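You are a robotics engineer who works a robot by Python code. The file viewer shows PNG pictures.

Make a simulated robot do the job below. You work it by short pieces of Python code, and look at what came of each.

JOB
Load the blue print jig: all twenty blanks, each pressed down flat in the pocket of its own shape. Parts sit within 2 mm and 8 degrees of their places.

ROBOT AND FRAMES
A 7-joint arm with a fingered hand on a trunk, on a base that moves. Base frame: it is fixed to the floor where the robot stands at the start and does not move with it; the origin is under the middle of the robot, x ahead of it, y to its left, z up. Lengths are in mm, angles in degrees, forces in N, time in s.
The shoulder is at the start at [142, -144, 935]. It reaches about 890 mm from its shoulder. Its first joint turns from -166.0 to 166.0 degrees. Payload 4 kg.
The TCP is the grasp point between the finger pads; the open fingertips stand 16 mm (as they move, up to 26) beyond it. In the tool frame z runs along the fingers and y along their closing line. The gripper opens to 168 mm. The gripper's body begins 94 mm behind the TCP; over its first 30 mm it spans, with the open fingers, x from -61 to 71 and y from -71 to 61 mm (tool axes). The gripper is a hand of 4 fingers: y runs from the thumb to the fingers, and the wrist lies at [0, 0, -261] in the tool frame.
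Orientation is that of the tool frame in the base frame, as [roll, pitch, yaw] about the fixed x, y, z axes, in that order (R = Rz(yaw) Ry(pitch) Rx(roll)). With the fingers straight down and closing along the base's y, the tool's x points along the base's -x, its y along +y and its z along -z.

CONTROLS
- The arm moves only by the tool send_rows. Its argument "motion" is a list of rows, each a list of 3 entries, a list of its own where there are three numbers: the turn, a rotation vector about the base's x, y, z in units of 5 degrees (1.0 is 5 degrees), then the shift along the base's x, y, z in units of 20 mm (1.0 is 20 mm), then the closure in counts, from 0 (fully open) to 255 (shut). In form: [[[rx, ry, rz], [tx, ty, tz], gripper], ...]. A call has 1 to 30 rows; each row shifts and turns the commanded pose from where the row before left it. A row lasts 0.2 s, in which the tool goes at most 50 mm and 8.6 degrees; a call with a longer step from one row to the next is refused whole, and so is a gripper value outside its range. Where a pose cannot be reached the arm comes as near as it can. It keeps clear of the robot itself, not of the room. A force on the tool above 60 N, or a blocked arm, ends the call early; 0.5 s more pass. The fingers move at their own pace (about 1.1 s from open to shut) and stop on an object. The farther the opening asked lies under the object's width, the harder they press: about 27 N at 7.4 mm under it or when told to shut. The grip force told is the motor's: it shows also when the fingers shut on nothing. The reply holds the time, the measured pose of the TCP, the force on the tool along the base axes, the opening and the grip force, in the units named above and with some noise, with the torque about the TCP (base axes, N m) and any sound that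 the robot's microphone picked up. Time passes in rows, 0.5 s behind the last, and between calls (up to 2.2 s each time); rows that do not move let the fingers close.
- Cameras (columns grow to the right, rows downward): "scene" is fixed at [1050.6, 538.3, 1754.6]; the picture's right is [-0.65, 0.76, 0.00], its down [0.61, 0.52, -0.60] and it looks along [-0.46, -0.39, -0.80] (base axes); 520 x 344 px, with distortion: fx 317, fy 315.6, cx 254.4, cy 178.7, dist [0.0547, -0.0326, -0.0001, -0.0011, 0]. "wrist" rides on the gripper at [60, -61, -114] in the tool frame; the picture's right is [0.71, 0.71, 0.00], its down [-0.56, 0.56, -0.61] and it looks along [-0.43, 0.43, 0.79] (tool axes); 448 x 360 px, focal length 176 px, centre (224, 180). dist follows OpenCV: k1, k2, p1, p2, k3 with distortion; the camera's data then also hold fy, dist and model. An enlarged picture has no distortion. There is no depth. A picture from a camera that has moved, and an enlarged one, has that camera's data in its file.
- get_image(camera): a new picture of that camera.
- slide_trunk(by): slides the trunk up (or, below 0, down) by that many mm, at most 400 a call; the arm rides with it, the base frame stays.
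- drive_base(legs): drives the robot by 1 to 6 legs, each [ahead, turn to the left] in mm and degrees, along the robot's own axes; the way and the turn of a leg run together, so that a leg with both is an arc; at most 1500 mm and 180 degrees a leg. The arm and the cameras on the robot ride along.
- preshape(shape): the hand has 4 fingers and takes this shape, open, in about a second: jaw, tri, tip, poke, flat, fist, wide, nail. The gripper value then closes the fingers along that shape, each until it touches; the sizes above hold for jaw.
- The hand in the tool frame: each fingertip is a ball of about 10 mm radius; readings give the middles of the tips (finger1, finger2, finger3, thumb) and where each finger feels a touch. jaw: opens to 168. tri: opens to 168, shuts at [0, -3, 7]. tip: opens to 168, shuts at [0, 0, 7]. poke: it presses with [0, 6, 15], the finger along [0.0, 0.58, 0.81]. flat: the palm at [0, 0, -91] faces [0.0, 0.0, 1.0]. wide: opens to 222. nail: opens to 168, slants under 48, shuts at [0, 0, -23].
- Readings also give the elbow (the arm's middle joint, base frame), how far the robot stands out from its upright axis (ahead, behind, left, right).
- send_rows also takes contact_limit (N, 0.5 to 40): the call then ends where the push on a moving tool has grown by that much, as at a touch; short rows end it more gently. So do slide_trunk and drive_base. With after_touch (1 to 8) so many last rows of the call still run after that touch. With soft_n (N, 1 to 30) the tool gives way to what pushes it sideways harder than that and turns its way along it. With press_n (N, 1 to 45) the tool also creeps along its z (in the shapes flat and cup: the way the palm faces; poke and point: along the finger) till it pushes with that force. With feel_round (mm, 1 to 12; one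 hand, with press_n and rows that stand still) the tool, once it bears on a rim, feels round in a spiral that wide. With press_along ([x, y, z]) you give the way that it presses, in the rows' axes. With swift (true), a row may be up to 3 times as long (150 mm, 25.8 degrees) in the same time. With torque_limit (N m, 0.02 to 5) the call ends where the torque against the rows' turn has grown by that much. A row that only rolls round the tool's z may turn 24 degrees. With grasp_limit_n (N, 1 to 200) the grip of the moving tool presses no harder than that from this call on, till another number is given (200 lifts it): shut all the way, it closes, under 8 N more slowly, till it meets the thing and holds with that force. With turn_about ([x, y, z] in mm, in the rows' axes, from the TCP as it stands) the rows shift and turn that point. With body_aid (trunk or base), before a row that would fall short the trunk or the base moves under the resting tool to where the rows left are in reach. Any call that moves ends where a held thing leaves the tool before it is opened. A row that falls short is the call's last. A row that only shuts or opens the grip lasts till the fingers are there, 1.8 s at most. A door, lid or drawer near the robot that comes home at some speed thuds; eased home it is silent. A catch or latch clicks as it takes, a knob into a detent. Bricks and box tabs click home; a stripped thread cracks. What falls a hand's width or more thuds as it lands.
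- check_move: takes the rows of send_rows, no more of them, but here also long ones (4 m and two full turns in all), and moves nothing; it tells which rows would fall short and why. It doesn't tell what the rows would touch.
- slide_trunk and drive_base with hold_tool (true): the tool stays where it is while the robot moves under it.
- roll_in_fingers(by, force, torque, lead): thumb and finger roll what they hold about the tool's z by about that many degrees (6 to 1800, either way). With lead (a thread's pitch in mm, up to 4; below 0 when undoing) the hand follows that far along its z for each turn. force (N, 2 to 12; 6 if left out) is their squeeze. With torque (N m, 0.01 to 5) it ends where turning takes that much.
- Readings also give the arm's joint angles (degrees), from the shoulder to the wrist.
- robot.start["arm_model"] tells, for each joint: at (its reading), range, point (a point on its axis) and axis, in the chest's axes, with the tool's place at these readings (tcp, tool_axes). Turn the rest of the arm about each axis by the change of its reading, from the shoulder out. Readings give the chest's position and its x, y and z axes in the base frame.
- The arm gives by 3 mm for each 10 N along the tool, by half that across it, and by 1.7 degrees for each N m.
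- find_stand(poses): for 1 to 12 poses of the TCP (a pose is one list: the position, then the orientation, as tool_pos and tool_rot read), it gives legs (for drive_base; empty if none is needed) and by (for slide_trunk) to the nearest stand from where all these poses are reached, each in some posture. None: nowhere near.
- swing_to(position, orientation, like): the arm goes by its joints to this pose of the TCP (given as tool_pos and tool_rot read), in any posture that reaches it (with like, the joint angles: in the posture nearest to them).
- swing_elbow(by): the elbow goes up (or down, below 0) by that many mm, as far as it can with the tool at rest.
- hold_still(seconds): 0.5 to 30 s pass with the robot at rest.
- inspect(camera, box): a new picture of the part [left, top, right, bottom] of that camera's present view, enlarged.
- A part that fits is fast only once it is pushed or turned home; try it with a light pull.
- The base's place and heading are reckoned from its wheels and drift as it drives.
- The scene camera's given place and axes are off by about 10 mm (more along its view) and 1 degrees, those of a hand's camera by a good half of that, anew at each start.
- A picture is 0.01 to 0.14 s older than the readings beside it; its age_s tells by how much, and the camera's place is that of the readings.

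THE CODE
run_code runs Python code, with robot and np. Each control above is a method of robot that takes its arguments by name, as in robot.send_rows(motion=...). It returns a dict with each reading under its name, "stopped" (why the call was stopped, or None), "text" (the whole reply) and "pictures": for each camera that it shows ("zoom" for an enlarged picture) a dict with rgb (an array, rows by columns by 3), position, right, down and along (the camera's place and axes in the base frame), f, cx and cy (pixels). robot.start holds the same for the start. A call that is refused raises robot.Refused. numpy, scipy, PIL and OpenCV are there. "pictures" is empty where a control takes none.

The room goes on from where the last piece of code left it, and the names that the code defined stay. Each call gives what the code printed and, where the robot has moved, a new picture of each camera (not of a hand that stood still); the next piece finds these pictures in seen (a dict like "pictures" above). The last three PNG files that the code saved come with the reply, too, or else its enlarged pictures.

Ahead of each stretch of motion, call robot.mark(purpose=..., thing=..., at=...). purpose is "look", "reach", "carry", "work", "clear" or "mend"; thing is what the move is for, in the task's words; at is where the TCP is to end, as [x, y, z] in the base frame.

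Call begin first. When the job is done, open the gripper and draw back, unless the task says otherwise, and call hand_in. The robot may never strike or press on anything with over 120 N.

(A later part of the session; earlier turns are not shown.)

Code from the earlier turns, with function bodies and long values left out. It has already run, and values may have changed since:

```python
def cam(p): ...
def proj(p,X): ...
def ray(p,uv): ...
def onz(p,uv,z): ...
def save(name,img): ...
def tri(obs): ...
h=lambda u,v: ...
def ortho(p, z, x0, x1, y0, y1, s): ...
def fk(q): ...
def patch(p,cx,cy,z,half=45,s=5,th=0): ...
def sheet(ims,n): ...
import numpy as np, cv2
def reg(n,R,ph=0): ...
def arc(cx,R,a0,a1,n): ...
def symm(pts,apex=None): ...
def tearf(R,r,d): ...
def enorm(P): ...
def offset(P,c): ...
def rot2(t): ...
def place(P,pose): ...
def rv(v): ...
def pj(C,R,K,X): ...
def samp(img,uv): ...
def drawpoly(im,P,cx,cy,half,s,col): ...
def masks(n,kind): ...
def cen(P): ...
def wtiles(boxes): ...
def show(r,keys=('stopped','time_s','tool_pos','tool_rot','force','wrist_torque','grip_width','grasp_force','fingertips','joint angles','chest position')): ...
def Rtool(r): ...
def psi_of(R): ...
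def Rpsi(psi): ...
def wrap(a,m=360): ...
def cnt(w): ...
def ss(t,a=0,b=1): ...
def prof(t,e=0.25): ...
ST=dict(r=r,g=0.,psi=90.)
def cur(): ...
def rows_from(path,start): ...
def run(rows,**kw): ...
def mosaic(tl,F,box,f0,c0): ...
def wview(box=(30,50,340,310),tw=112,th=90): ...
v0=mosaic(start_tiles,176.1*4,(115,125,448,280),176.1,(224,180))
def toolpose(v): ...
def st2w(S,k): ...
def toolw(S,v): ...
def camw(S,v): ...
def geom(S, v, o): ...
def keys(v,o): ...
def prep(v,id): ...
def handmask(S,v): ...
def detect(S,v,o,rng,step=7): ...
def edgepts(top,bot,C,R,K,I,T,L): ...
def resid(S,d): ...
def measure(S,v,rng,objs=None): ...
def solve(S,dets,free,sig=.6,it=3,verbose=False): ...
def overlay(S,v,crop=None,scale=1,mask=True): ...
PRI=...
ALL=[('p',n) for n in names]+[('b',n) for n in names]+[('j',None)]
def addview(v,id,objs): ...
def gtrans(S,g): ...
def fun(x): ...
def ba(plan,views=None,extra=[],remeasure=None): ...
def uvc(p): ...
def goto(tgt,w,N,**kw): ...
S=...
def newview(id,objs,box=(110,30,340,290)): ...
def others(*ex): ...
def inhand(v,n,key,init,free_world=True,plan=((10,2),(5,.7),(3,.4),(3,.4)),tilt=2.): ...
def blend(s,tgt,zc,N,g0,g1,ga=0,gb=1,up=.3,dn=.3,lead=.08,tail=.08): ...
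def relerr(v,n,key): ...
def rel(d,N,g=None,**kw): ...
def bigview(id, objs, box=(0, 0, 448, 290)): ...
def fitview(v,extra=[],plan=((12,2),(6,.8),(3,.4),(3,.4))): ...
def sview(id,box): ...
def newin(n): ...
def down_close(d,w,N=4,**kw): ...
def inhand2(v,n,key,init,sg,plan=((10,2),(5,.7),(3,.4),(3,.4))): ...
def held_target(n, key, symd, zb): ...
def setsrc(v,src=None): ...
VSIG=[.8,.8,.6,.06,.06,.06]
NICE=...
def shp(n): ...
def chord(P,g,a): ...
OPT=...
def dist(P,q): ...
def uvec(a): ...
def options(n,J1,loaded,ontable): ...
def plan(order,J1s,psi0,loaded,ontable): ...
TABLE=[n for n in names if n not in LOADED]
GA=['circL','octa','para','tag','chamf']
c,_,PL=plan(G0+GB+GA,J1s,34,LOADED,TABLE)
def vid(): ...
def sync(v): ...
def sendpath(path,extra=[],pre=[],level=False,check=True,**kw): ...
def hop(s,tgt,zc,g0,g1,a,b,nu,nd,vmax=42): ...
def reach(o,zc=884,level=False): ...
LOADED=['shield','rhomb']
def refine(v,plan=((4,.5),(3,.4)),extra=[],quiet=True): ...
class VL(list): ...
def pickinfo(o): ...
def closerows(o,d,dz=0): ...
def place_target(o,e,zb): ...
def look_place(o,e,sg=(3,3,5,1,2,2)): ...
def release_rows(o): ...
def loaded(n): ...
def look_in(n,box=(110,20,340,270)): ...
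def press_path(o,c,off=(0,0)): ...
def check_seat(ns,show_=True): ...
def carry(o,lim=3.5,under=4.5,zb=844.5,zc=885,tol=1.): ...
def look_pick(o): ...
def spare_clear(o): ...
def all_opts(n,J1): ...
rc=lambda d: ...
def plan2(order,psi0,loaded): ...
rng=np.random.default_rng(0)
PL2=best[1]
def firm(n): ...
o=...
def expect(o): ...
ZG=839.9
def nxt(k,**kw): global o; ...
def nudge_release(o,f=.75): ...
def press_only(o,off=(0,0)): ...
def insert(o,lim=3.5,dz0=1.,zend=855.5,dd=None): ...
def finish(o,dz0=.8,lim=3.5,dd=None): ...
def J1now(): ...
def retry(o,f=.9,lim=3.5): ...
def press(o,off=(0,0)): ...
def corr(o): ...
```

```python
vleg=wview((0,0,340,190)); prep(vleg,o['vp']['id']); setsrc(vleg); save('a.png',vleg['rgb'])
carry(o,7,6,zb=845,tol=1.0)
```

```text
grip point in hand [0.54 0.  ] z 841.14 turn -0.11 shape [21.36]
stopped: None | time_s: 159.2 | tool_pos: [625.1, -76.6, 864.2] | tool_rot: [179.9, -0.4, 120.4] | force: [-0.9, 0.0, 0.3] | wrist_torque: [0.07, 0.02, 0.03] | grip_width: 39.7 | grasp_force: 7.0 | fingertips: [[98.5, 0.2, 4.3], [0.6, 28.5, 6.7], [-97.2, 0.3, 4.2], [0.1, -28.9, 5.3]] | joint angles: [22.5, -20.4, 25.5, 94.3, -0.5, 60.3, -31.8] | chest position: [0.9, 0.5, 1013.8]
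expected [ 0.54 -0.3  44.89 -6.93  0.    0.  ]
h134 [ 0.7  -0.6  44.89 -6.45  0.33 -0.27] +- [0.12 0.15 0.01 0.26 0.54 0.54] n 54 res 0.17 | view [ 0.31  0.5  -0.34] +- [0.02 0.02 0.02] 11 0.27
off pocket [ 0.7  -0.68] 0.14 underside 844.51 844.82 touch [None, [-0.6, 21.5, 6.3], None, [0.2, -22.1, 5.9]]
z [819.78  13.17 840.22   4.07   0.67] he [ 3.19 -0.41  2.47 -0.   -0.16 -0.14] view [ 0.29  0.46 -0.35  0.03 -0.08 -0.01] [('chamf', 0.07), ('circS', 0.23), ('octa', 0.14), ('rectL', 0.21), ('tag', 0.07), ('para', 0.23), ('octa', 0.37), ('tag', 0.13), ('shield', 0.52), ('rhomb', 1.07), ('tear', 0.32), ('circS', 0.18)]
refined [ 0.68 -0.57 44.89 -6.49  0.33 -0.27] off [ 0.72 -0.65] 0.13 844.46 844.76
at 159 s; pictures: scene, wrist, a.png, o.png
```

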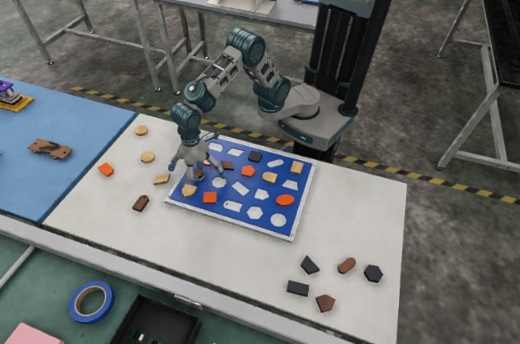

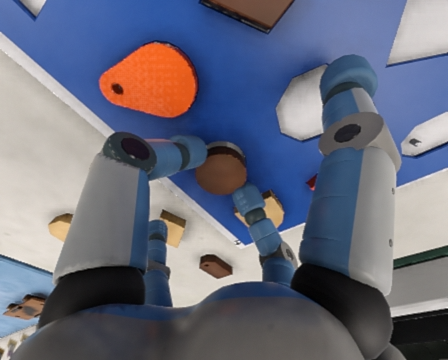

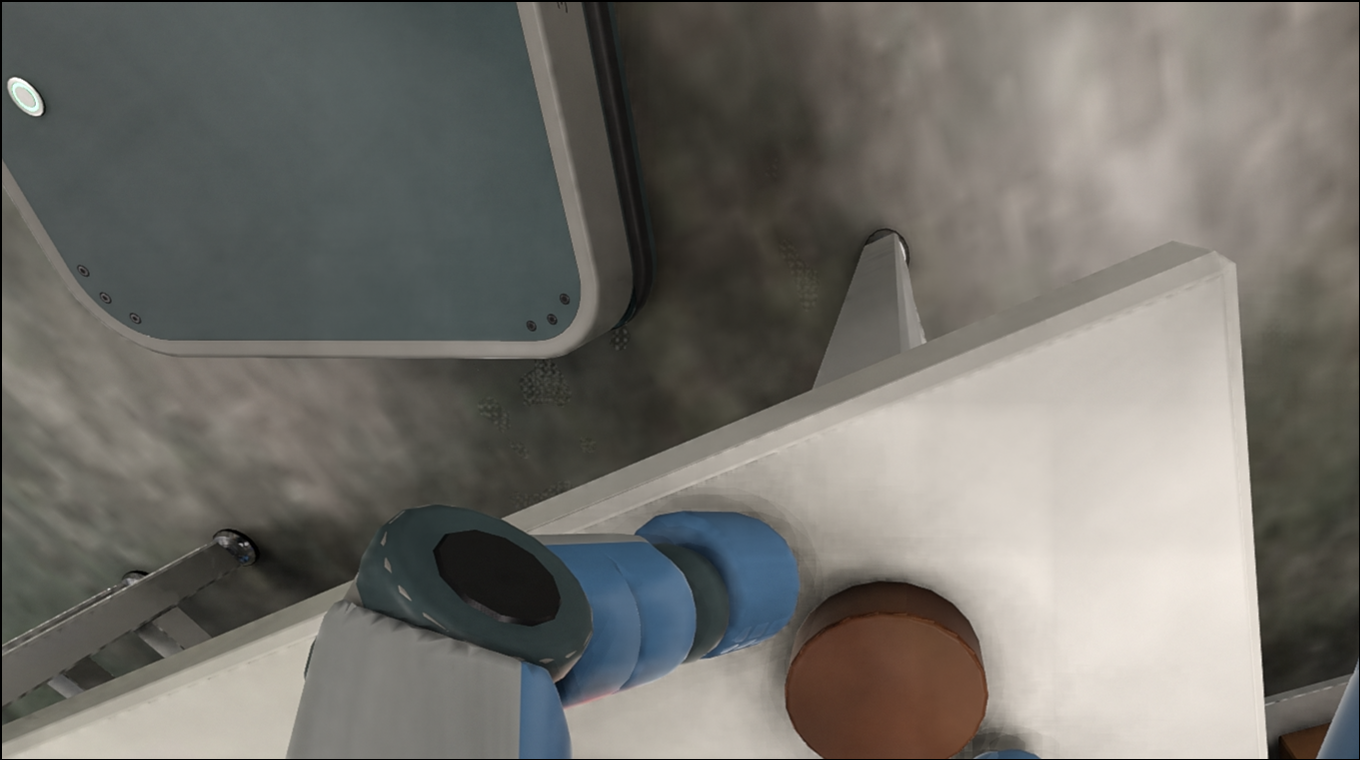

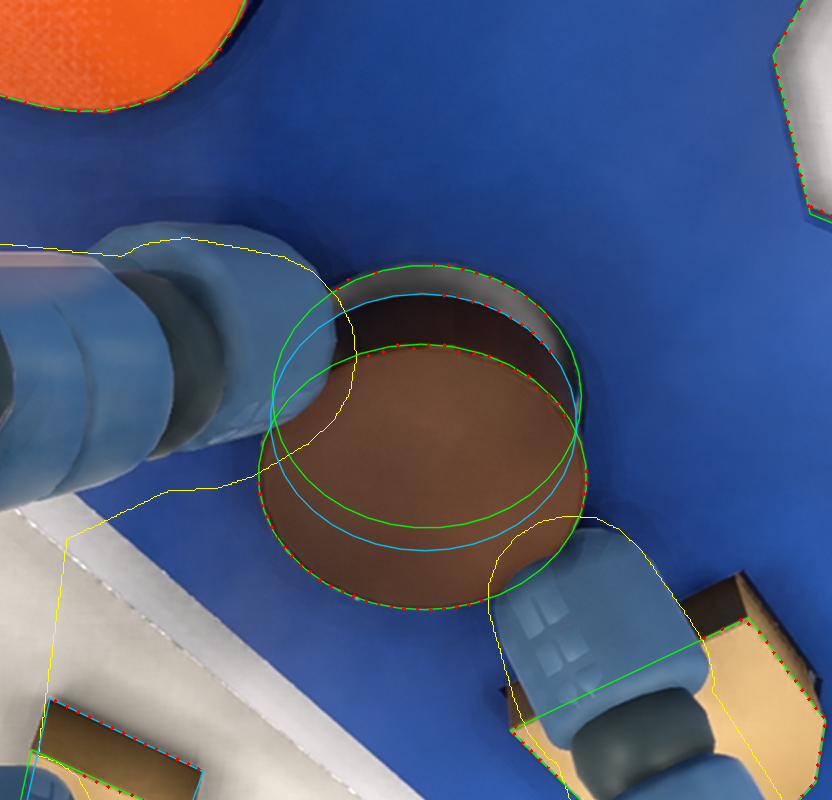

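```python
ok=finish(o,dd=corr(o))
def back(v,uv,z):
    C,R=camw(S,v); d=np.array([(uv[0]-v['K'][1])/v['K'][0],(uv[1]-v['K'][2])/v['K'][0],1])@R; return C+d*(z-C[2])/d[2]
TH=np.radians(S['jig'][2]); EU=np.array([np.cos(TH),np.sin(TH)]); EV=np.array([-np.sin(TH),np.cos(TH)])
for nm,uv,z in (('leg foot',(886,247),10),('right leg',(237,547),10),('edge',(1215,265),820),('edge',(560,530),820),('edge',(0,745),820),('base front',(360,359),170),('base corner',(600,340),170),('base side',(640,150),80),('base side',(654,280),80),('base corner low',(640,325),80)):
    X=back(vleg,uv,z); print(nm,X,uvc(X))
print({n:uvc(S['bl_'+n]).round().tolist() for n in TABLE}); print(uvc(S['jig']))
```

```text
correction [-0.13  0.52] 0
stopped: stopped in row 7: the force on the tool changed by as much as was asked; the commanded pose now lies on the row's line, as far along as the tool got | time_s: 161.2 | tool_pos: [624.1, -75.6, 857.5] | tool_rot: [179.9, -0.3, 120.4] | force: [-0.1, 0.7, 0.4] | wrist_torque: [-0.01, 0.01, -0.02] | grip_width: 39.8 | grasp_force: 7.3 | fingertips: [[98.5, 0.2, 4.3], [0.6, 28.5, 6.7], [-97.2, 0.3, 4.2], [0.1, -28.9, 5.3]] | joint angles: [22.4, -20.6, 25.9, 95.0, -0.4, 59.1, -31.8] | chest position: [0.8, 0.5, 1013.7]
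[None, [-0.6, 21.1, 5.7], None, [-0.8, -21.3, 6.3]]
h135 [ 0.7  -0.4  44.89 -6.47 -0.01 -0.43] +- [0.14 0.16 0.01 0.27 0.56 0.54] n 50 res 0.21 | view [0.49 0.36 0.89] +- [0.02 0.02 0.02] 8 0.19
TCP z 858.18 moved [-0.48  0.64] off pocket [ 0.36 -0.02] 0.14 underside 838.47 838.6
stopped: None | time_s: 165.2 | tool_pos: [623.9, -76.5, 866.5] | tool_rot: [179.7, -0.1, 120.1] | force: [0.8, -0.6, 7.5] | wrist_torque: [-0.03, -0.01, 0.02] | grip_width: 7.6 | grasp_force: 0.1 | fingertips: [[124.2, -0.4, -12.7], [0.2, 12.0, 7.2], [-124.0, -0.3, -12.8], [-0.2, -13.4, 6.5]] | joint angles: [22.4, -20.3, 25.0, 94.6, -0.4, 60.3, -31.9] | chest position: [0.4, 0.5, 1014.0]
[None, [-0.6, 13.0, 18.0], None, [-0.5, -13.3, 18.4]]
pressed True
leg foot [185.38 471.65  10.  ] [339.45 376.29]
right leg [ 539.81 -449.08   10.  ] [ 347.32 -610.27]
edge [131.03 528.42 820.  ] [308.55 448.54]
edge [175.17 411.46 820.  ] [308.72 323.53]
edge [229.79 259.78 820.  ] [306.49 162.34]
base front [268.28 -55.37 170.  ] [ 231.65 -146.21]
base corner [251.13 188.98 170.  ] [301.56  88.56]
base side [103.14 235.99  80.  ] [179.57 184.62]
base side [209.75 227.16  80.  ] [276.26 138.85]
base corner low [251.64 203.17  80.  ] [307.03 101.67]
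{'chamf': [641.0, -630.0], 'para': [611.0, -415.0], 'stad': [715.0, 292.0], 'trap': [757.0, 181.0], 'octa': [533.0, -521.0], 'rectL': [835.0, 166.0], 'house': [849.0, 250.0], 'tag': [730.0, -428.0], 'hexa': [712.0, 371.0], 'circL': [409.0, -625.0]}
[ 517.39 -122.37]
at 165 s; pictures: scene, wrist, o.png
```

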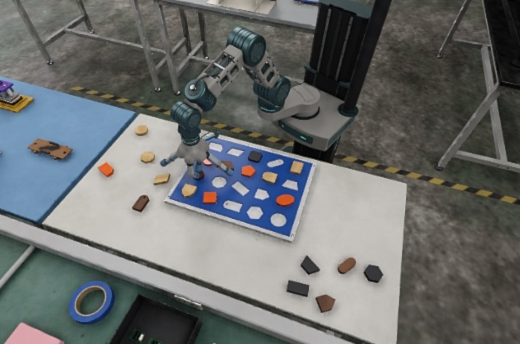

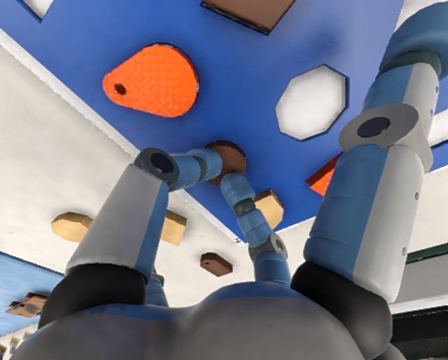

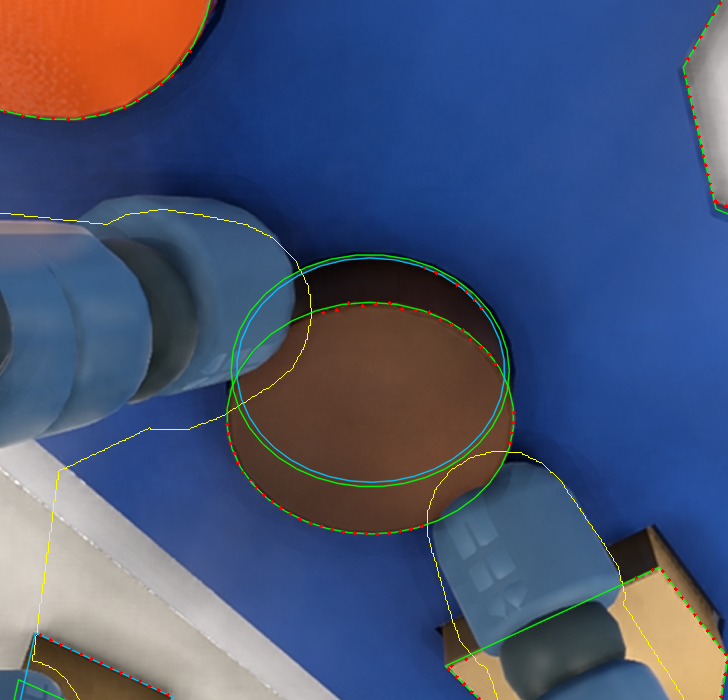

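```python
def calib(p,id='0',kind='w'):
    u=dict(p); u.update(kind=kind,stand=0,id=id,K=(p['f'],p['cx']-.5,p['cy']-.5),CR=cam(p))
    if kind=='w': u['tp']=v0['tp']
    return u
def tri2(obs):
    A=np.zeros((3,3));bb=np.zeros(3);L=[]
    for v,uv in obs:
        C,R=camw(S,v); d=np.array([(uv[0]-v['K'][1])/v['K'][0],(uv[1]-v['K'][2])/v['K'][0],1])@R; d/=np.linalg.norm(d); M=np.eye(3)-np.outer(d,d); A+=M;bb+=M@C;L.append((C,M))
    X=np.linalg.solve(A,bb); return X,[round(float(np.linalg.norm(M@(X-C))),1) for C,M in L]
sc_=sview('chest',(262,80,365,165)); save('a.png',cv2.resize(sc_['rgb'],None,fx=1.6,fy=1.6,interpolation=cv2.INTER_CUBIC))
va_=PL[1]['vp']; save('b.png',cv2.resize(va_['rgb'][720:1000,100:750],None,fx=1.6,fy=1.6,interpolation=cv2.INTER_CUBIC))
for z in (120,150,180,210): print(z,back(vleg,(105,298),z),back(vleg,(552,319),z),back(vleg,(360,359),z),back(vleg,(580,200),z),back(vleg,(640,150),z))
```

```text
120 [ 221.79 -321.18  120.  ] [240.16 125.98 120.  ] [277.79 -89.35 120.  ] [140.91 182.   120.  ] [103.89 247.02 120.  ]
150 [ 218.1  -292.45  150.  ] [235.81 138.62 150.  ] [272.08 -68.96 150.  ] [140.14 192.61 150.  ] [104.45 255.29 150.  ]
180 [ 214.41 -263.71  180.  ] [231.47 151.25 180.  ] [266.38 -48.57 180.  ] [139.36 203.23 180.  ] [105.   263.56 180.  ]
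210 [ 210.73 -234.97  210.  ] [227.12 163.88 210.  ] [260.67 -28.18 210.  ] [138.59 213.84 210.  ] [105.56 271.84 210.  ]
at 165 s; pictures: a.png, b.png
```

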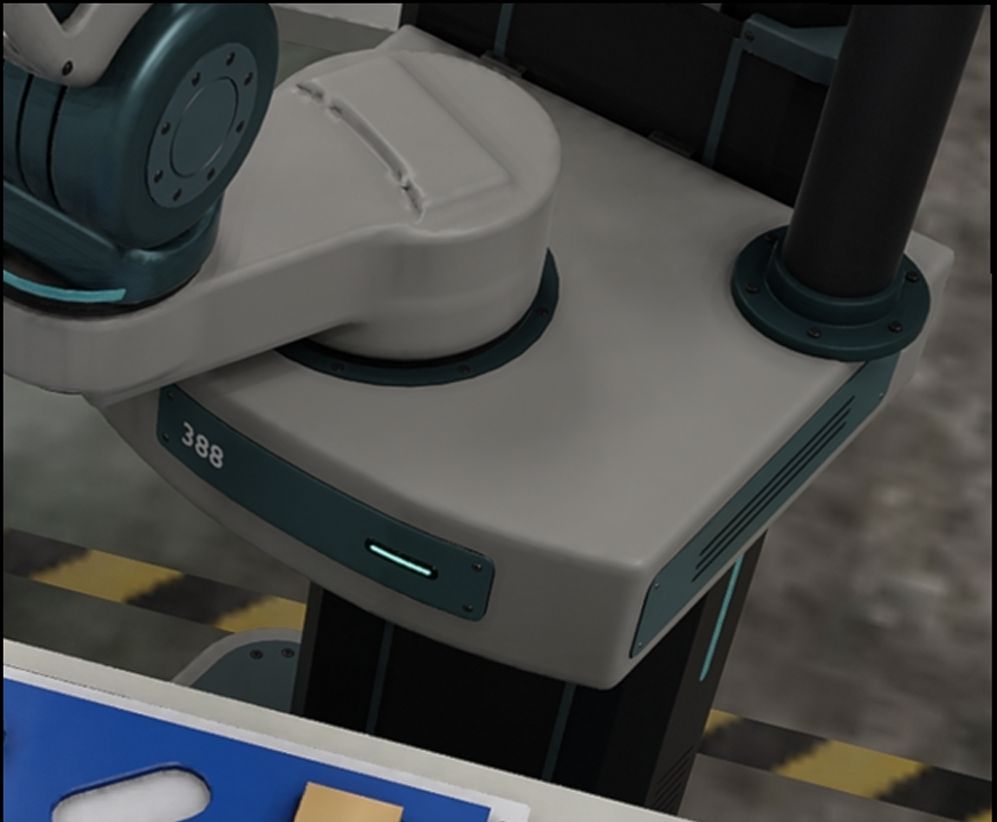

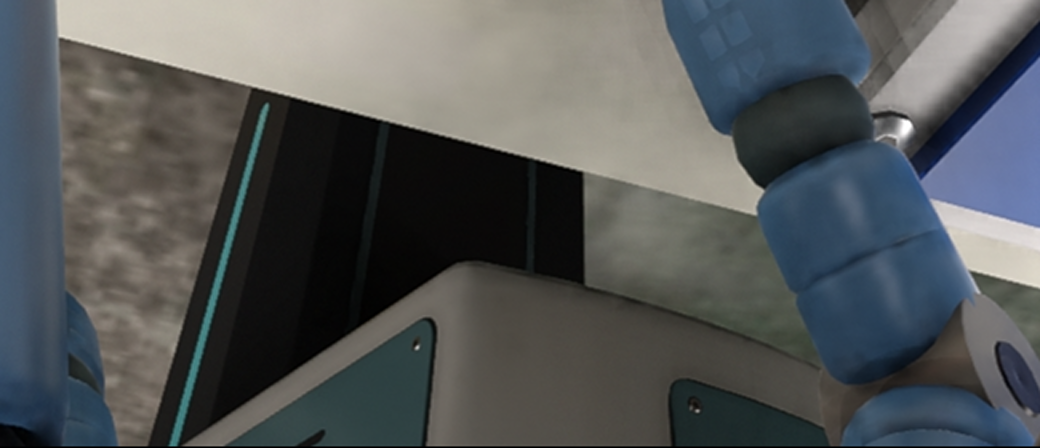

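```python
fa=lambda u,v:((u+.5)/1.6-.5,(v+.5)/1.6-.5); fb=lambda u,v:((u+.5)/1.6-.5+100,(v+.5)/1.6-.5+720)
for A,B in (((639,648),(416,344)),((467,608),(694,404)),((608,689),(468,261))): print(tri2([(sc_,fa(*A)),(va_,fb(*B))]))
for z in (745,755,765):
    print(z,[back(sc_,fa(*u),z)[:2].round().tolist() for u in ((608,689),(500,668),(400,627),(300,573),(200,505),(130,445))])
print([back(sc_,fa(*u),830)[:2].round().tolist() for u in ((640,563),(950,250),(405,28))], back(sc_,fa(418,293),832))
for z in (260,275,290): print(z,back(vleg,(105,298),z),back(vleg,(552,319),z),back(vleg,(360,359),z),back(vleg,(580,200),z))
for uv,z in (((866,240),25),((900,232),25),((815,385),400),((815,385),500),((902,350),400),((902,350),500)): X=back(vleg,uv,z); print(uv,z,uvc(X))
```

```text
(array([134.09, 196.03, 793.05]), [0.2, 0.2])
(array([169.5 , 127.41, 798.97]), [0.4, 0.4])
(array([146.49, 191.38, 772.69]), [0.8, 0.8])
745 [[120.0, 182.0], [141.0, 137.0], [150.0, 87.0], [152.0, 32.0], [146.0, -32.0], [135.0, -83.0]]
755 [[129.0, 185.0], [150.0, 141.0], [159.0, 92.0], [161.0, 37.0], [155.0, -26.0], [144.0, -76.0]]
765 [[138.0, 189.0], [159.0, 145.0], [168.0, 96.0], [169.0, 42.0], [164.0, -20.0], [153.0, -70.0]]
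[[126.0, 183.0], [-152.0, 182.0], [-126.0, -114.0]] [ 43.     9.32 832.  ]
260 [ 204.58 -187.07  260.  ] [219.87 184.93 260.  ] [251.17   5.8  260.  ] [137.3  231.53 260.  ]
275 [ 202.74 -172.7   275.  ] [217.69 191.25 275.  ] [248.31  15.99 275.  ] [136.91 236.84 275.  ]
290 [ 200.89 -158.33  290.  ] [215.52 197.57 290.  ] [245.46  26.19 290.  ] [136.53 242.15 290.  ]
(866, 240) 25 [324.92 358.59]
(900, 232) 25 [331.18 395.8 ]
(815, 385) 400 [374.37 309.75]
(815, 385) 500 [357.2  326.84]
(902, 350) 400 [375.1  376.73]
(902, 350) 500 [357.81 381.7 ]
at 165 s; pictures: none, as the robot has not moved
```

```python
def arcpose(p,L,turn):
    t=np.radians(turn); ch=L if abs(t)<1e-6 else 2*L/t*np.sin(t/2); return np.array([*(p[:2]+ch*uvec(p[2]+turn/2)),p[2]+turn])
B1=arcpose(np.zeros(3),60,29); B2=arcpose(B1,121,59)
A1=arcpose(B2,-315,24); A1[2]-=75
J1of=lambda p:p[:2]+60*uvec(p[2])
for nm,p in (('B1',B1),('B2',B2),('A',A1)): print(nm,p,'origin uv',uvc(p),'J1 uv',uvc(J1of(p)),{n:(int(np.linalg.norm(S['bl_'+n][:2]-J1of(p))),int(np.linalg.norm(S['pk_'+n][:2]-J1of(p)))) for n in TABLE})
OPT['trap']=[(97,(0,0))]
G=[['trap','stad'],['rectL','hexa','house'],GA[:]]; STN=[B1,B2,A1]
OP={n:all_opts(n,J1of(p)) for g,p in zip(G,STN) for n in g}
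psi0=ST['cmd'][3]+29
best=plan2(sum(G,[]),psi0,LOADED)
for it in range(800):
    H=[g[:] for g in G]; k=rng.integers(3); i,j=rng.choice(len(H[k]),2,replace=False); x=H[k].pop(i); H[k].insert(j,x)
    c=plan2(sum(H,[]),psi0,LOADED)
    if c[0]<=best[0]: best=c;G=H
L=set(LOADED); PL3=best[1]
for o_ in PL3: print(o_['n'],round(o_['a']),round(o_['w'],1),o_['sy'],round(o_['p1']),round(o_['p2']),round(o_['c1']),round(o_['c2']),o_['bad3']&L,o_['bad4']&L); L.add(o_['n'])
def emulate(p,lift,os_):
    W=[]
    for o_ in os_:
        for xy,ps,z in ((o_['gp'],o_['p1'],840),(o_['gq'],o_['p2'],858)):
            q=rot2(-np.radians(p[2]))@(xy-p[:2])
            for zz in (885,z,885): W.append([*q,zz-lift,ps-p[2],cnt(45)])
    c=ST['cmd']; W=[[c[0],c[1],885,c[3],cnt(45)]]+W
    print(robot.check_move(motion=rows_from(np.array(W),c))['text'].split('fingertips at')[0])
emulate(B1,0,PL3[:2]); emulate(B2,85,PL3[2:5]); emulate(A1,85,PL3[5:8]); emulate(A1,85,PL3[8:])
```

```text
B1 [57.47 14.86 29.  ] origin uv [59.03 -6.3 ] J1 uv [118.38   2.46] {'chamf': (820, 404), 'para': (645, 348), 'stad': (663, 281), 'trap': (663, 361), 'octa': (668, 486), 'rectL': (735, 456), 'house': (771, 441), 'tag': (748, 533), 'hexa': (699, 520), 'circL': (691, 520)}
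B2 [117.94 113.53  88.  ] origin uv [150.34  64.79] J1 uv [173.39 120.18] {'chamf': (883, 467), 'para': (691, 395), 'stad': (568, 274), 'trap': (586, 313), 'octa': (735, 504), 'rectL': (663, 454), 'house': (688, 416), 'tag': (781, 522), 'hexa': (594, 490), 'circL': (781, 469)}
A [ 172.24 -194.42   37.  ] origin uv [  92.83 -242.58] J1 uv [ 150.39 -225.64] {'chamf': (635, 255), 'para': (497, 247), 'stad': (765, 309), 'trap': (730, 424), 'octa': (483, 407), 'rectL': (789, 419), 'house': (845, 446), 'tag': (614, 498), 'hexa': (819, 521), 'circL': (476, 557)}
stad 90 27.8 0.0 76 61 20 153 set() {'pent'}
trap 277 36.4 0.0 174 28 21 2 set() {'arch'}
rectL 90 31.9 180.0 26 -4 20 145 set() set()
hexa 30 48.3 0.0 29 36 42 129 set() set()
house 270 41.9 0.0 56 21 22 219 set() {'rectL', 'oval'}
chamf 270 36.8 0.0 -1 21 86 147 set() set()
octa 0 49.8 315.0 6 -37 85 32 set() {'tear'}
circL 315 51.6 0.0 -45 -45 118 205 set() set()
para -19 47.0 180.0 -54 -89 9 30 set() {'rhomb'}
tag 90 33.8 0.0 -70 21 44 59 set() {'hexa', 'square'}
every row is in reach

every row is in reach

every row is in reach

every row is in reach
at 165 s; pictures: scene, wrist
```

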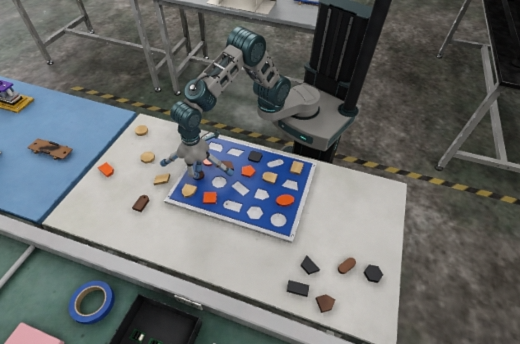

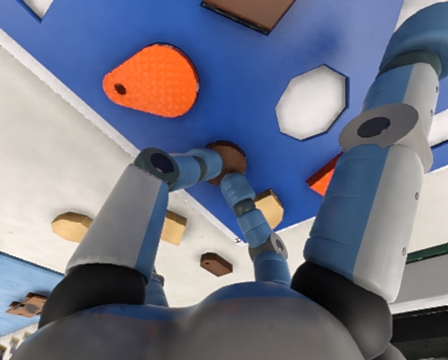

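```python
c=ST['cmd']; o_prev=o; o=PL3[0]
robot.mark(purpose='clear',thing=NICE['circS'],at=[float(c[0]),float(c[1]),895])
g=cnt(o['w']+12); sendpath(np.array([[c[0],c[1],z,c[3],gg] for z,gg in ((870,ST['g']),(882,(ST['g']+g)/2),(892,g),(895,g))]))
robot.mark(purpose='reach',thing=NICE[o['n']],at=[float(o['gp'][0]),float(o['gp'][1]),ZG])
r=robot.drive_base(legs=[[60,29]]); ST['r']=r; ST['psi']+=29; print(r['text'])
```

```text
stopped: None | time_s: 166.3 | tool_pos: [623.3, -77.2, 894.9] | tool_rot: [179.8, -0.2, 120.3] | force: [0.8, 0.3, -0.3] | wrist_torque: [-0.03, -0.06, 0.0] | grip_width: 39.9 | grasp_force: 0.0 | fingertips: [[124.2, -0.4, -12.7], [-0.1, 28.7, 7.3], [-124.0, -0.3, -12.8], [-0.4, -29.5, 6.5]] | joint angles: [22.0, -19.7, 22.9, 91.7, -0.6, 65.4, -32.0] | chest position: [0.8, 0.5, 1013.8]
time_s: 168.4
tool_pos: [642.4, 246.8, 895.3]
tool_rot: [179.9, -0.1, 148.8]
force: [-0.6, 0.1, -1.1]
wrist_torque: [0.02, 0.03, -0.03]
grip_width: 40.3
grasp_force: 0.0
shape: tip
fingertips: [[124.2, -0.4, -12.7], [-0.1, 28.7, 7.3], [-124.0, -0.3, -12.8], [-0.4, -29.5, 6.5]]
joint angles: [21.9, -19.7, 22.9, 91.8, -0.5, 65.3, -31.9]
elbow: [396.3, 123.1, 1242.0]
trunk travel left (down, up): [-499.0, 91.0]
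robot x, y, heading: [56.9, 11.8, 28.4]
stands out: [702.0, 255.0, 267.0, 267.0]
chest position: [58.9, 15.2, 1015.5]
chest axes: [[0.8783, 0.4781, 0.0], [-0.4781, 0.8783, 0.0001], [0.0, -0.0001, 1.0]]
at 168 s; pictures: scene, wrist
```

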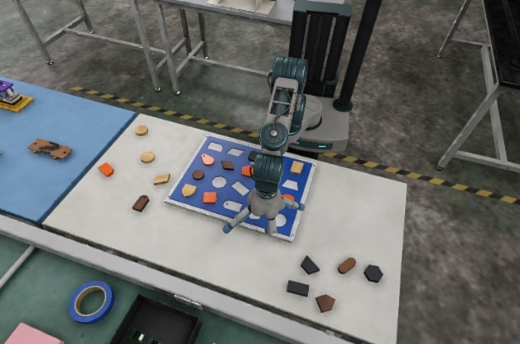

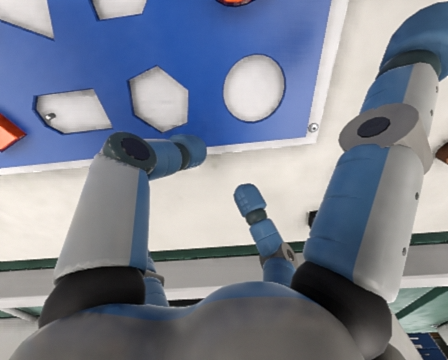

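```python
def newstand(k):
    ST['stand']=k; S['st%d'%k]=S['st%d'%(k-1)].copy(); PRI['st%d'%k]=(S['st%d'%k].copy(),[10,10,2,1,.1,.1])
    v=newview(vid(),ALL,(0,0,448,290)); PRI['v_'+v['id']]=(np.zeros(6),VSIG)
    for rg,sig in ((40,8),(25,4),(12,2),(6,.8),(3,.4)):
        measure(S,v,rg); solve(S,v['det'],['st%d'%k,'v_'+v['id']],sig,2)
        print(rg,S['st%d'%k],len(v['det']),np.median(abs(np.concatenate([resid(S,d) for d in v['det']]))).round(2))
    save('o.png',overlay(S,v,scale=.7)); sync(v); print(ST['cmd']); return v
v=newstand(1); check_seat(['circS']); firm('circS')
```

```text
40 [-0.59  5.32  0.6  -0.05 -0.   -0.  ] 7 0.67
25 [-0.62  5.38  0.56 -0.18 -0.01  0.  ] 7 0.34
12 [-0.62  5.38  0.56 -0.18 -0.02  0.  ] 7 0.33
6 [-0.63  5.39  0.56 -0.18 -0.03  0.01] 7 0.3
3 [-0.64  5.42  0.55 -0.16 -0.04  0.03] 7 0.27
[640.13 253.34 894.61  59.39]
circS seat [-0.22  0.45 -0.    0.15  0.22  0.04] +- [0.88 1.22 0.01 1.72 1.43 1.54]
at 168 s; pictures: o.png, seat.png
```

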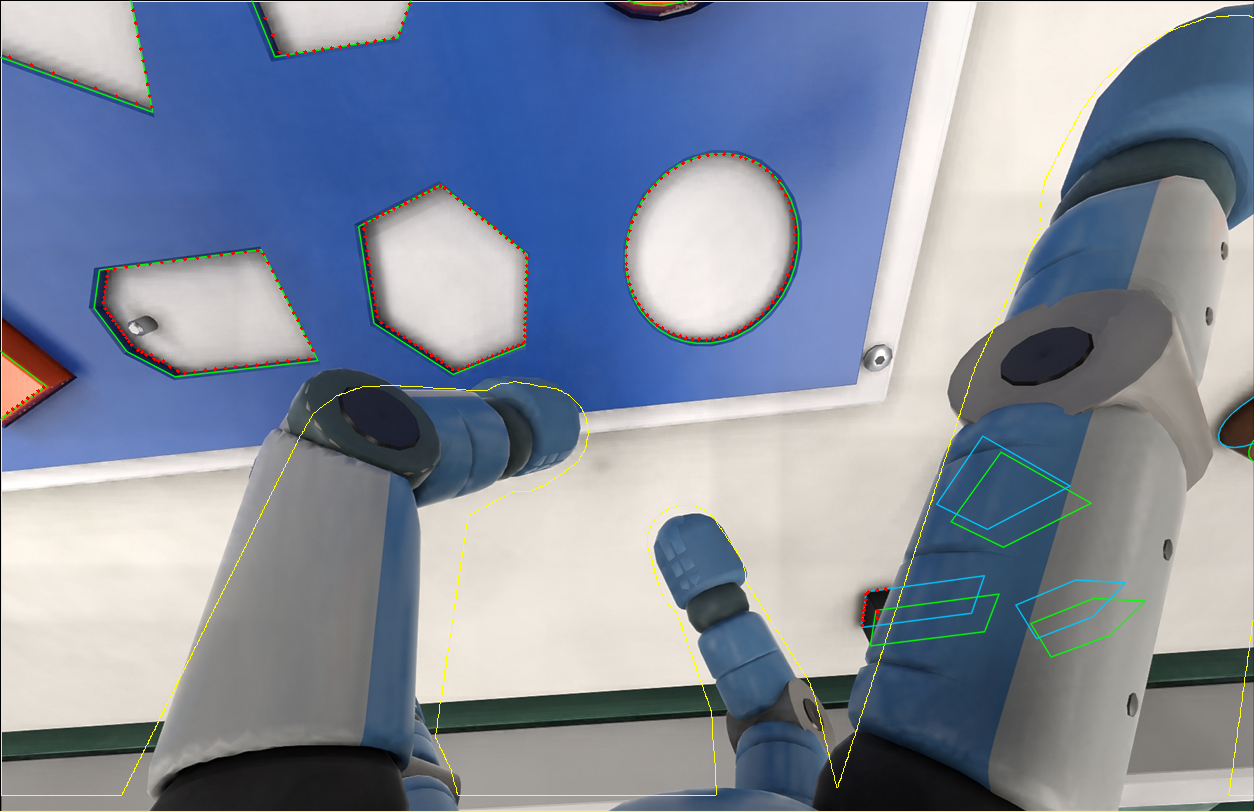

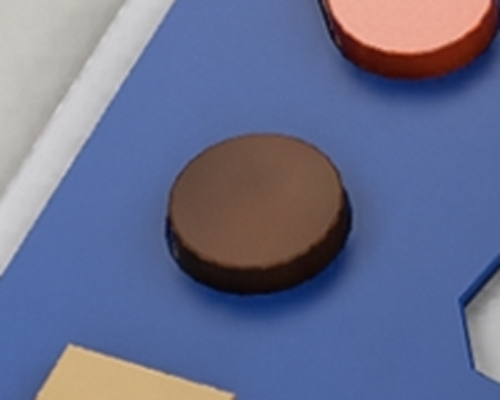

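```python
refine(v); sync(v)
def reach(o,zc=884,level=False):
    n=o['n']; b=S['bl_'+n]; gp=place(o['g'][None],b)[0]; psi=o['p1']+wrap(b[2]+o['a']-o['p1']); high=ST['cmd'][2]>=zc-2
    robot.mark(purpose='reach',thing=NICE[n],at=[float(gp[0]),float(gp[1]),ZG])
    sendpath(hop(ST['cmd'],[*gp,ZG,psi],ST['cmd'][2] if high else zc,ST['g'],cnt(o['w']+o.get('gap',12)),0 if high else 1,2,1 if high else 3,7 if high else 6),level=level)
    return look_pick(o)
PL2=PL3; v=reach(o); print(spare_clear(o))
```

```text
z [819.79  13.16 840.21   4.05   0.66] he [ 3.19 -0.41  2.47 -0.   -0.16 -0.14] view [-0.    0.03 -0.06 -0.01  0.01  0.  ] [('rectL', 0.2), ('house', 0.05), ('tag', 0.12), ('hexa', 0.07), ('circL', 0.2), ('rectL', 0.17), ('square', 0.26)]
stopped: None | time_s: 171.2 | tool_pos: [570.9, 518.8, 840.4] | tool_rot: [-179.9, -0.2, 165.7] | force: [0.2, 0.3, -0.5] | wrist_torque: [0.01, 0.0, 0.0] | grip_width: 40.3 | grasp_force: 0.1 | fingertips: [[124.2, -0.4, -12.7], [-0.1, 28.7, 7.3], [-124.0, -0.3, -12.8], [-0.4, -29.5, 6.5]] | joint angles: [-3.1, -18.9, 48.9, 60.1, -0.3, 71.2, -24.9] | chest position: [58.9, 15.5, 1015.5]
view 138 [ 0.39 -0.04  0.33  0.08 -0.08  0.05] +- [0.04 0.05 0.06] objs 4 res 0.19
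z [819.79  13.16 840.21   4.05   0.66] he [ 3.19 -0.41  2.48 -0.   -0.16 -0.14] view [ 0.23 -0.01  0.07  0.04 -0.04  0.03] [('stad', 0.44), ('trap', 0.06), ('house', 0.09), ('hexa', 0.11)]
grip point in hand [ 1.29 -0.17] z 839.95 turn -0.13 shape [65.47 27.8 ]
touch None
(-15.2, 'pent')
at 171 s; pictures: scene, wrist, o.png
```

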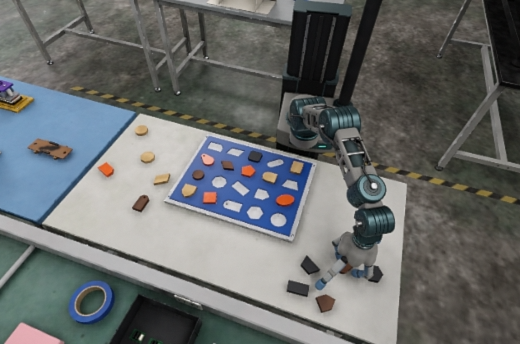

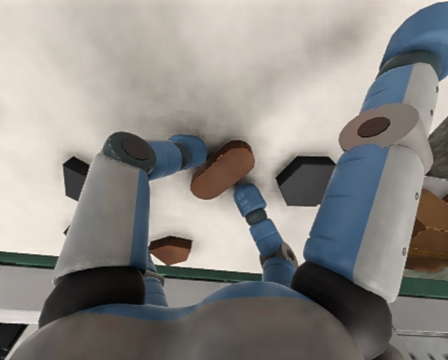

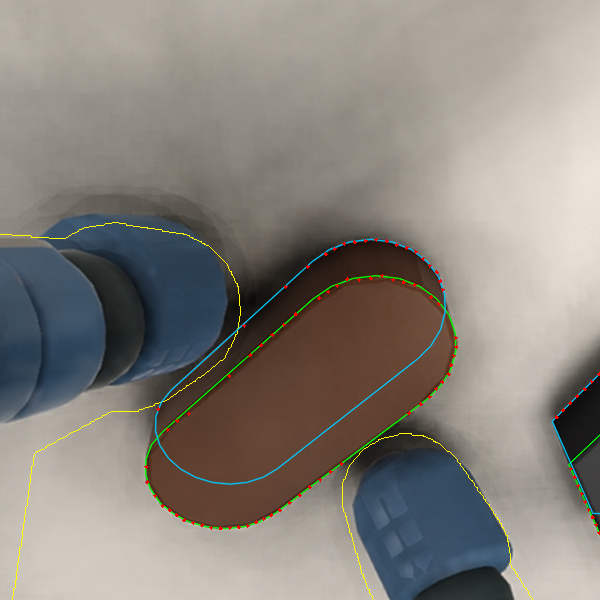

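```python
ZG=839.5
carry(o,3.0,5.5,zb=845,tol=1.0)
```

```text
grip point in hand [ 1.29 -0.17] z 839.95 turn -0.13 shape [65.47 27.8 ]
stopped: None | time_s: 176.2 | tool_pos: [387.1, 98.2, 865.6] | tool_rot: [-180.0, -0.1, 150.3] | force: [0.1, -0.7, -0.6] | wrist_torque: [0.03, 0.01, -0.01] | grip_width: 29.5 | grasp_force: 3.0 | fingertips: [[111.2, -0.5, -3.5], [0.4, 22.8, 6.2], [-112.3, -0.4, -3.8], [0.6, -22.0, 6.6]] | joint angles: [58.7, -75.8, -19.9, 147.8, -0.2, 52.1, -14.5] | chest position: [59.0, 15.3, 1015.5]
expected [ 0.   -0.3  -0.13 -6.55  0.    0.  ]
h139 [-0.15 -0.15 -0.38 -5.64  0.12 -1.13] +- [0.12 0.21 0.39 0.4  0.81 0.56] n 56 res 0.43 | view [ 0.87 -0.06  0.25] +- [0.04 0.05 0.05] 18 0.4
off pocket [ 1.53 -1.29] -0.11 underside 846.05 847.15 touch [None, [-0.1, 13.9, 6.3], None, [0.1, -13.7, 6.2]]
z [819.72  13.15 840.11   4.03   0.66] he [ 3.18 -0.41  2.55  0.   -0.16 -0.14] view [ 0.45  0.    0.18 -0.02 -0.04  0.04] [('chamf', 0.33), ('para', 0.53), ('stad', 1.21), ('trap', 0.22), ('rectL', 0.11), ('house', 0.21), ('tag', 0.22), ('hexa', 0.16), ('para', 0.37), ('hexa', 0.24), (None, 0.23), ('rhomb', 0.47), ('tear', 1.2), ('arch', 0.35), ('rectS', 0.92), ('pent', 0.35), ('oval', 0.4), ('circS', 0.09), ('stad', 0.43)]
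refined [-0.13 -0.14 -0.37 -5.7   0.05 -1.11] off [ 1.5  -1.31] -0.1 846.01 847.08
at 176 s; pictures: scene, wrist, o.png
```

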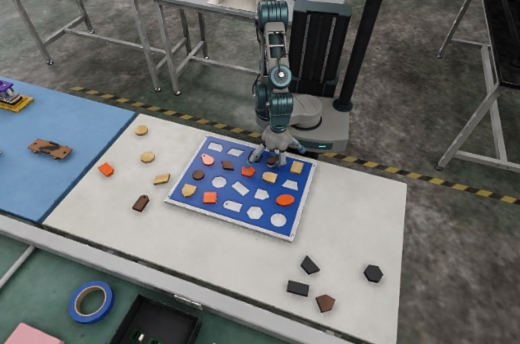

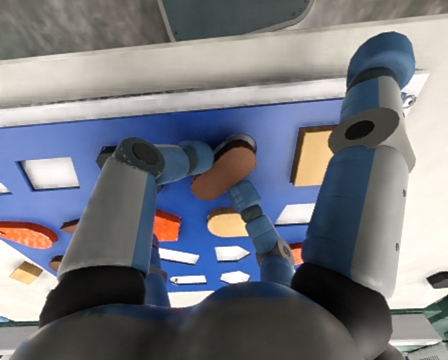

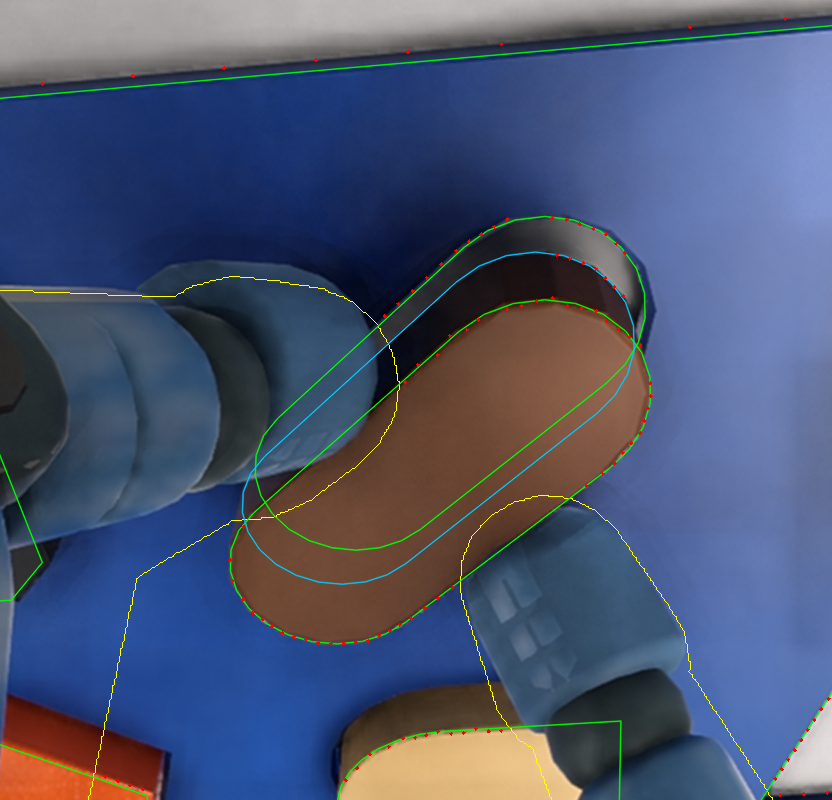

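```python
def finish(o,dz0=.8,lim=3.5,dd=None):
    insert(o,lim=lim,dz0=dz0,dd=dd); n=o['n']; off=np.linalg.norm(o['pi'][:2]-S['pk_'+n][:2]); zj=S['z'][2]
    if 'left the tool' in str(ST['r']['stopped']) or not ((o['zi'].max()<zj-.7 and off<1.25) or (o['zi'].max()<zj-.1 and off<.6)) or ST['cmd'][2]>859.6: print('NOT IN, look first'); return False
    r=press(o); ok=r['stopped'] is None and r['tool_pos'][2]<868.9 and r['force'][2]>2.5; print('pressed',ok); return ok
ok=finish(o,dd=corr(o))
```

```text
correction [-0.88  1.28] 0.1
stopped: stopped in row 8: the force on the tool changed by as much as was asked; the commanded pose now lies on the row's line, as far along as the tool got | time_s: 178.4 | tool_pos: [388.0, 99.4, 857.3] | tool_rot: [-180.0, -0.1, 150.3] | force: [-0.7, 0.4, 0.5] | wrist_torque: [0.01, -0.01, 0.01] | grip_width: 26.2 | grasp_force: 2.8 | fingertips: [[111.2, -0.5, -3.5], [0.4, 22.8, 6.2], [-112.3, -0.4, -3.8], [0.6, -22.0, 6.6]] | joint angles: [62.4, -80.5, -16.0, 146.3, -0.2, 49.7, -13.4] | chest position: [58.9, 15.2, 1015.6]
[None, [-0.6, 16.2, 9.1], None, [-0.2, -14.1, 6.0]]
h140 [-0.21 -0.16 -0.02 -5.9  -1.94 -1.23] +- [0.16 0.23 0.42 0.43 0.78 0.55] n 53 res 0.47 | view [-0.41  0.67  1.06] +- [0.04 0.06 0.05] 16 0.32
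TCP z 858.28 moved [-0.37  1.76] off pocket [0.86 0.06] 0.26 underside 838.35 840.13
NOT IN, look first
at 178 s; pictures: scene, wrist, o.png
```

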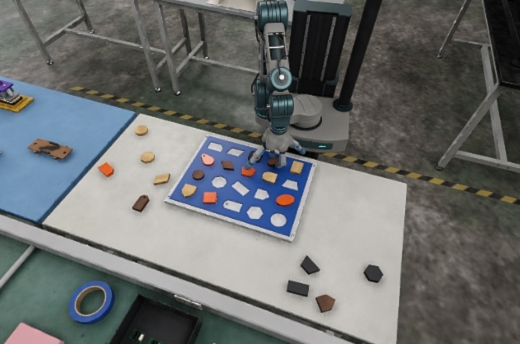

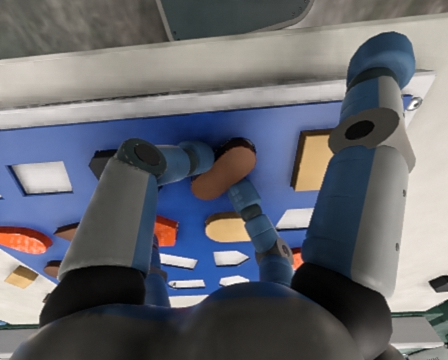

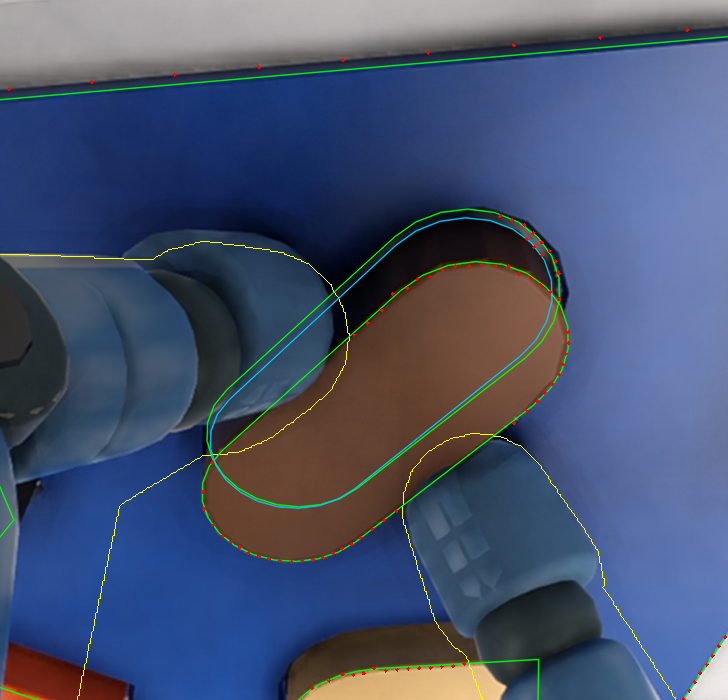

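```python
def nudge_release(o,f=.6):
    n=o['n']; c=ST['cmd'].copy(); d=(S['pk_'+n][:2]-o['pi'][:2])*f; g=ST['g']; g1=cnt(o['w']+6); q=c[:2]+d
    robot.mark(purpose='work',thing=NICE[n],at=[float(q[0]),float(q[1]),866])
    path=[[*q,c[2]+.1,c[3],g],[*q,c[2]+.1,c[3],g],[*q,c[2]+.3,c[3],g1],[*q,c[2]+6,c[3],g1],[*q,870.5,c[3],g1],[*q,872.5,c[3],g1]]
    r=sendpath(np.array(path),grasp_limit_n=200)
    newin(n); S['in_'+n][2]+=o['sy']; PRI['in_'+n][0][2]+=o['sy']; ALL.remove(('p',n)); ALL.append(('i',n)); LOADED.append(n)
    v=newview(vid(),ALL,(0,20,448,280)); fitview(v,['in_'+n]); sync(v); e=S['in_'+n]-PRI['in_'+n][0]; print('seat',e); save('o.png',overlay(S,v,(620,320,1140,820),1.6)); return e
e=nudge_release(o)
```

```text
stopped: None | time_s: 180.4 | tool_pos: [386.1, 100.9, 874.6] | tool_rot: [-180.0, -0.1, 150.3] | force: [0.4, 0.0, -0.5] | wrist_torque: [0.02, 0.01, 0.04] | grip_width: 35.3 | grasp_force: 0.0 | fingertips: [[124.1, -0.4, -12.5], [-0.1, 26.6, 5.4], [-123.6, -0.1, -12.2], [0.0, -26.2, 5.7]] | joint angles: [70.2, -89.4, -13.0, 140.2, -0.2, 52.9, -12.4] | chest position: [58.8, 14.9, 1015.1]
view 141 [-0.13 -0.67 -0.2  -0.06  0.05  0.07] +- [0.04 0.05 0.05] objs 18 res 0.31
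seat [-0.29  0.64  0.03 -0.44 -1.32  0.54]
at 180 s; pictures: scene, wrist, o.png
```

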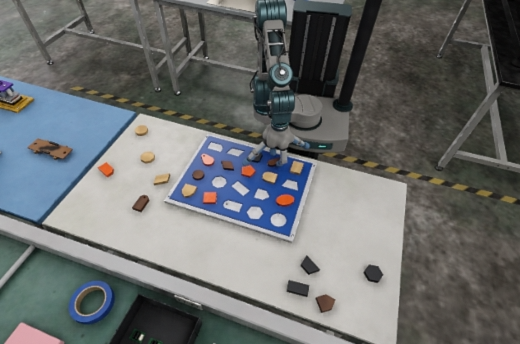

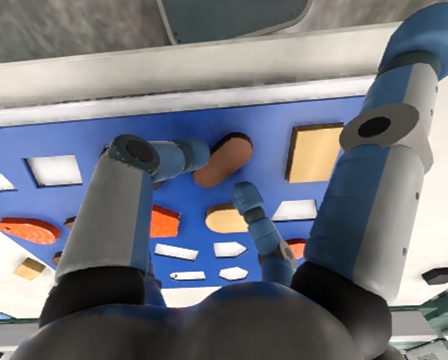

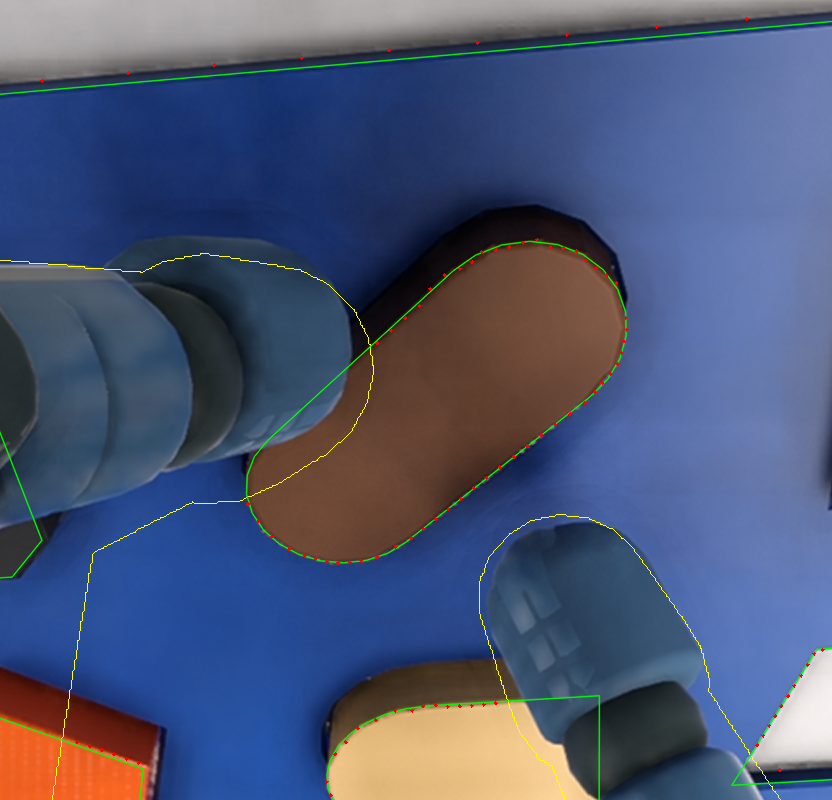

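```python
def press_only(o,off=(0,0),w=7):
    n=o['n']; c=ST['cmd'].copy(); q=place(np.array([cen(shp(n))+off]),S['pk_'+n]+[0,0,o['sy']])[0]; g=cnt(w)
    robot.mark(purpose='work',thing=NICE[n],at=[float(q[0]),float(q[1]),866])
    path=[[*c,g],[*(c[:2]+q)/2,(c[2]+868.6)/2,c[3],g],[*q,868.6,c[3],g],[*q,866.1,c[3],g],[*q,864.4,c[3],g]]
    r=sendpath(np.array(path)); print(r.get('touch')); return r['stopped'] is None and r['tool_pos'][2]<868.9 and r['force'][2]>2.5
ZG=839.6
if press_only(o,w=3): nxt(1)
```

```text
stopped: None | time_s: 183.1 | tool_pos: [388.1, 100.6, 868.0] | tool_rot: [179.9, -0.1, 150.3] | force: [-0.3, 0.5, 8.3] | wrist_torque: [0.0, -0.04, -0.02] | grip_width: 0.1 | grasp_force: 27.1 | fingertips: [[108.2, -0.1, 0.2], [-0.2, 6.9, 5.7], [-108.8, -0.1, -1.0], [0.6, -5.2, 6.2]] | joint angles: [70.2, -88.8, -12.1, 140.9, -0.2, 51.1, -13.0] | chest position: [58.5, 15.1, 1015.2]
None
stopped: None | time_s: 188.0 | tool_pos: [649.8, 428.7, 838.3] | tool_rot: [179.8, -0.3, -96.2] | force: [-0.1, 0.0, -0.2] | wrist_torque: [0.01, -0.01, 0.02] | grip_width: 45.8 | grasp_force: 0.0 | fingertips: [[124.1, -0.9, -12.2], [0.1, 33.0, 7.4], [-124.3, -0.1, -13.5], [-0.2, -33.0, 7.3]] | joint angles: [21.1, -36.6, 55.8, 48.0, -0.3, 76.6, -129.4] | chest position: [58.9, 15.3, 1015.0]
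view 142 [-0.2  -0.79  0.16  0.02 -0.02  0.07] +- [0.04 0.06 0.08] objs 2 res 0.25
z [819.72  13.15 840.11   4.03   0.67] he [ 3.23 -0.37  2.55  0.   -0.16 -0.14] view [-0.09 -0.54  0.11  0.01 -0.    0.04] [('trap', 0.19), ('rectL', 0.19)]
grip point in hand [1.58 0.56] z 838.1 turn 0.16 shape [59.73 35.71 36.  ]
touch [None, None, None, [-4.8, -34.6, 18.4]]
stad seat [ 0.02  0.37 -0.13 -0.01 -0.06  0.02] +- [1.3  0.87 1.21 1.71 1.55 1.41]
spare (1.6, 'arch')
at 188 s; pictures: scene, wrist, o.png, seat.png
```

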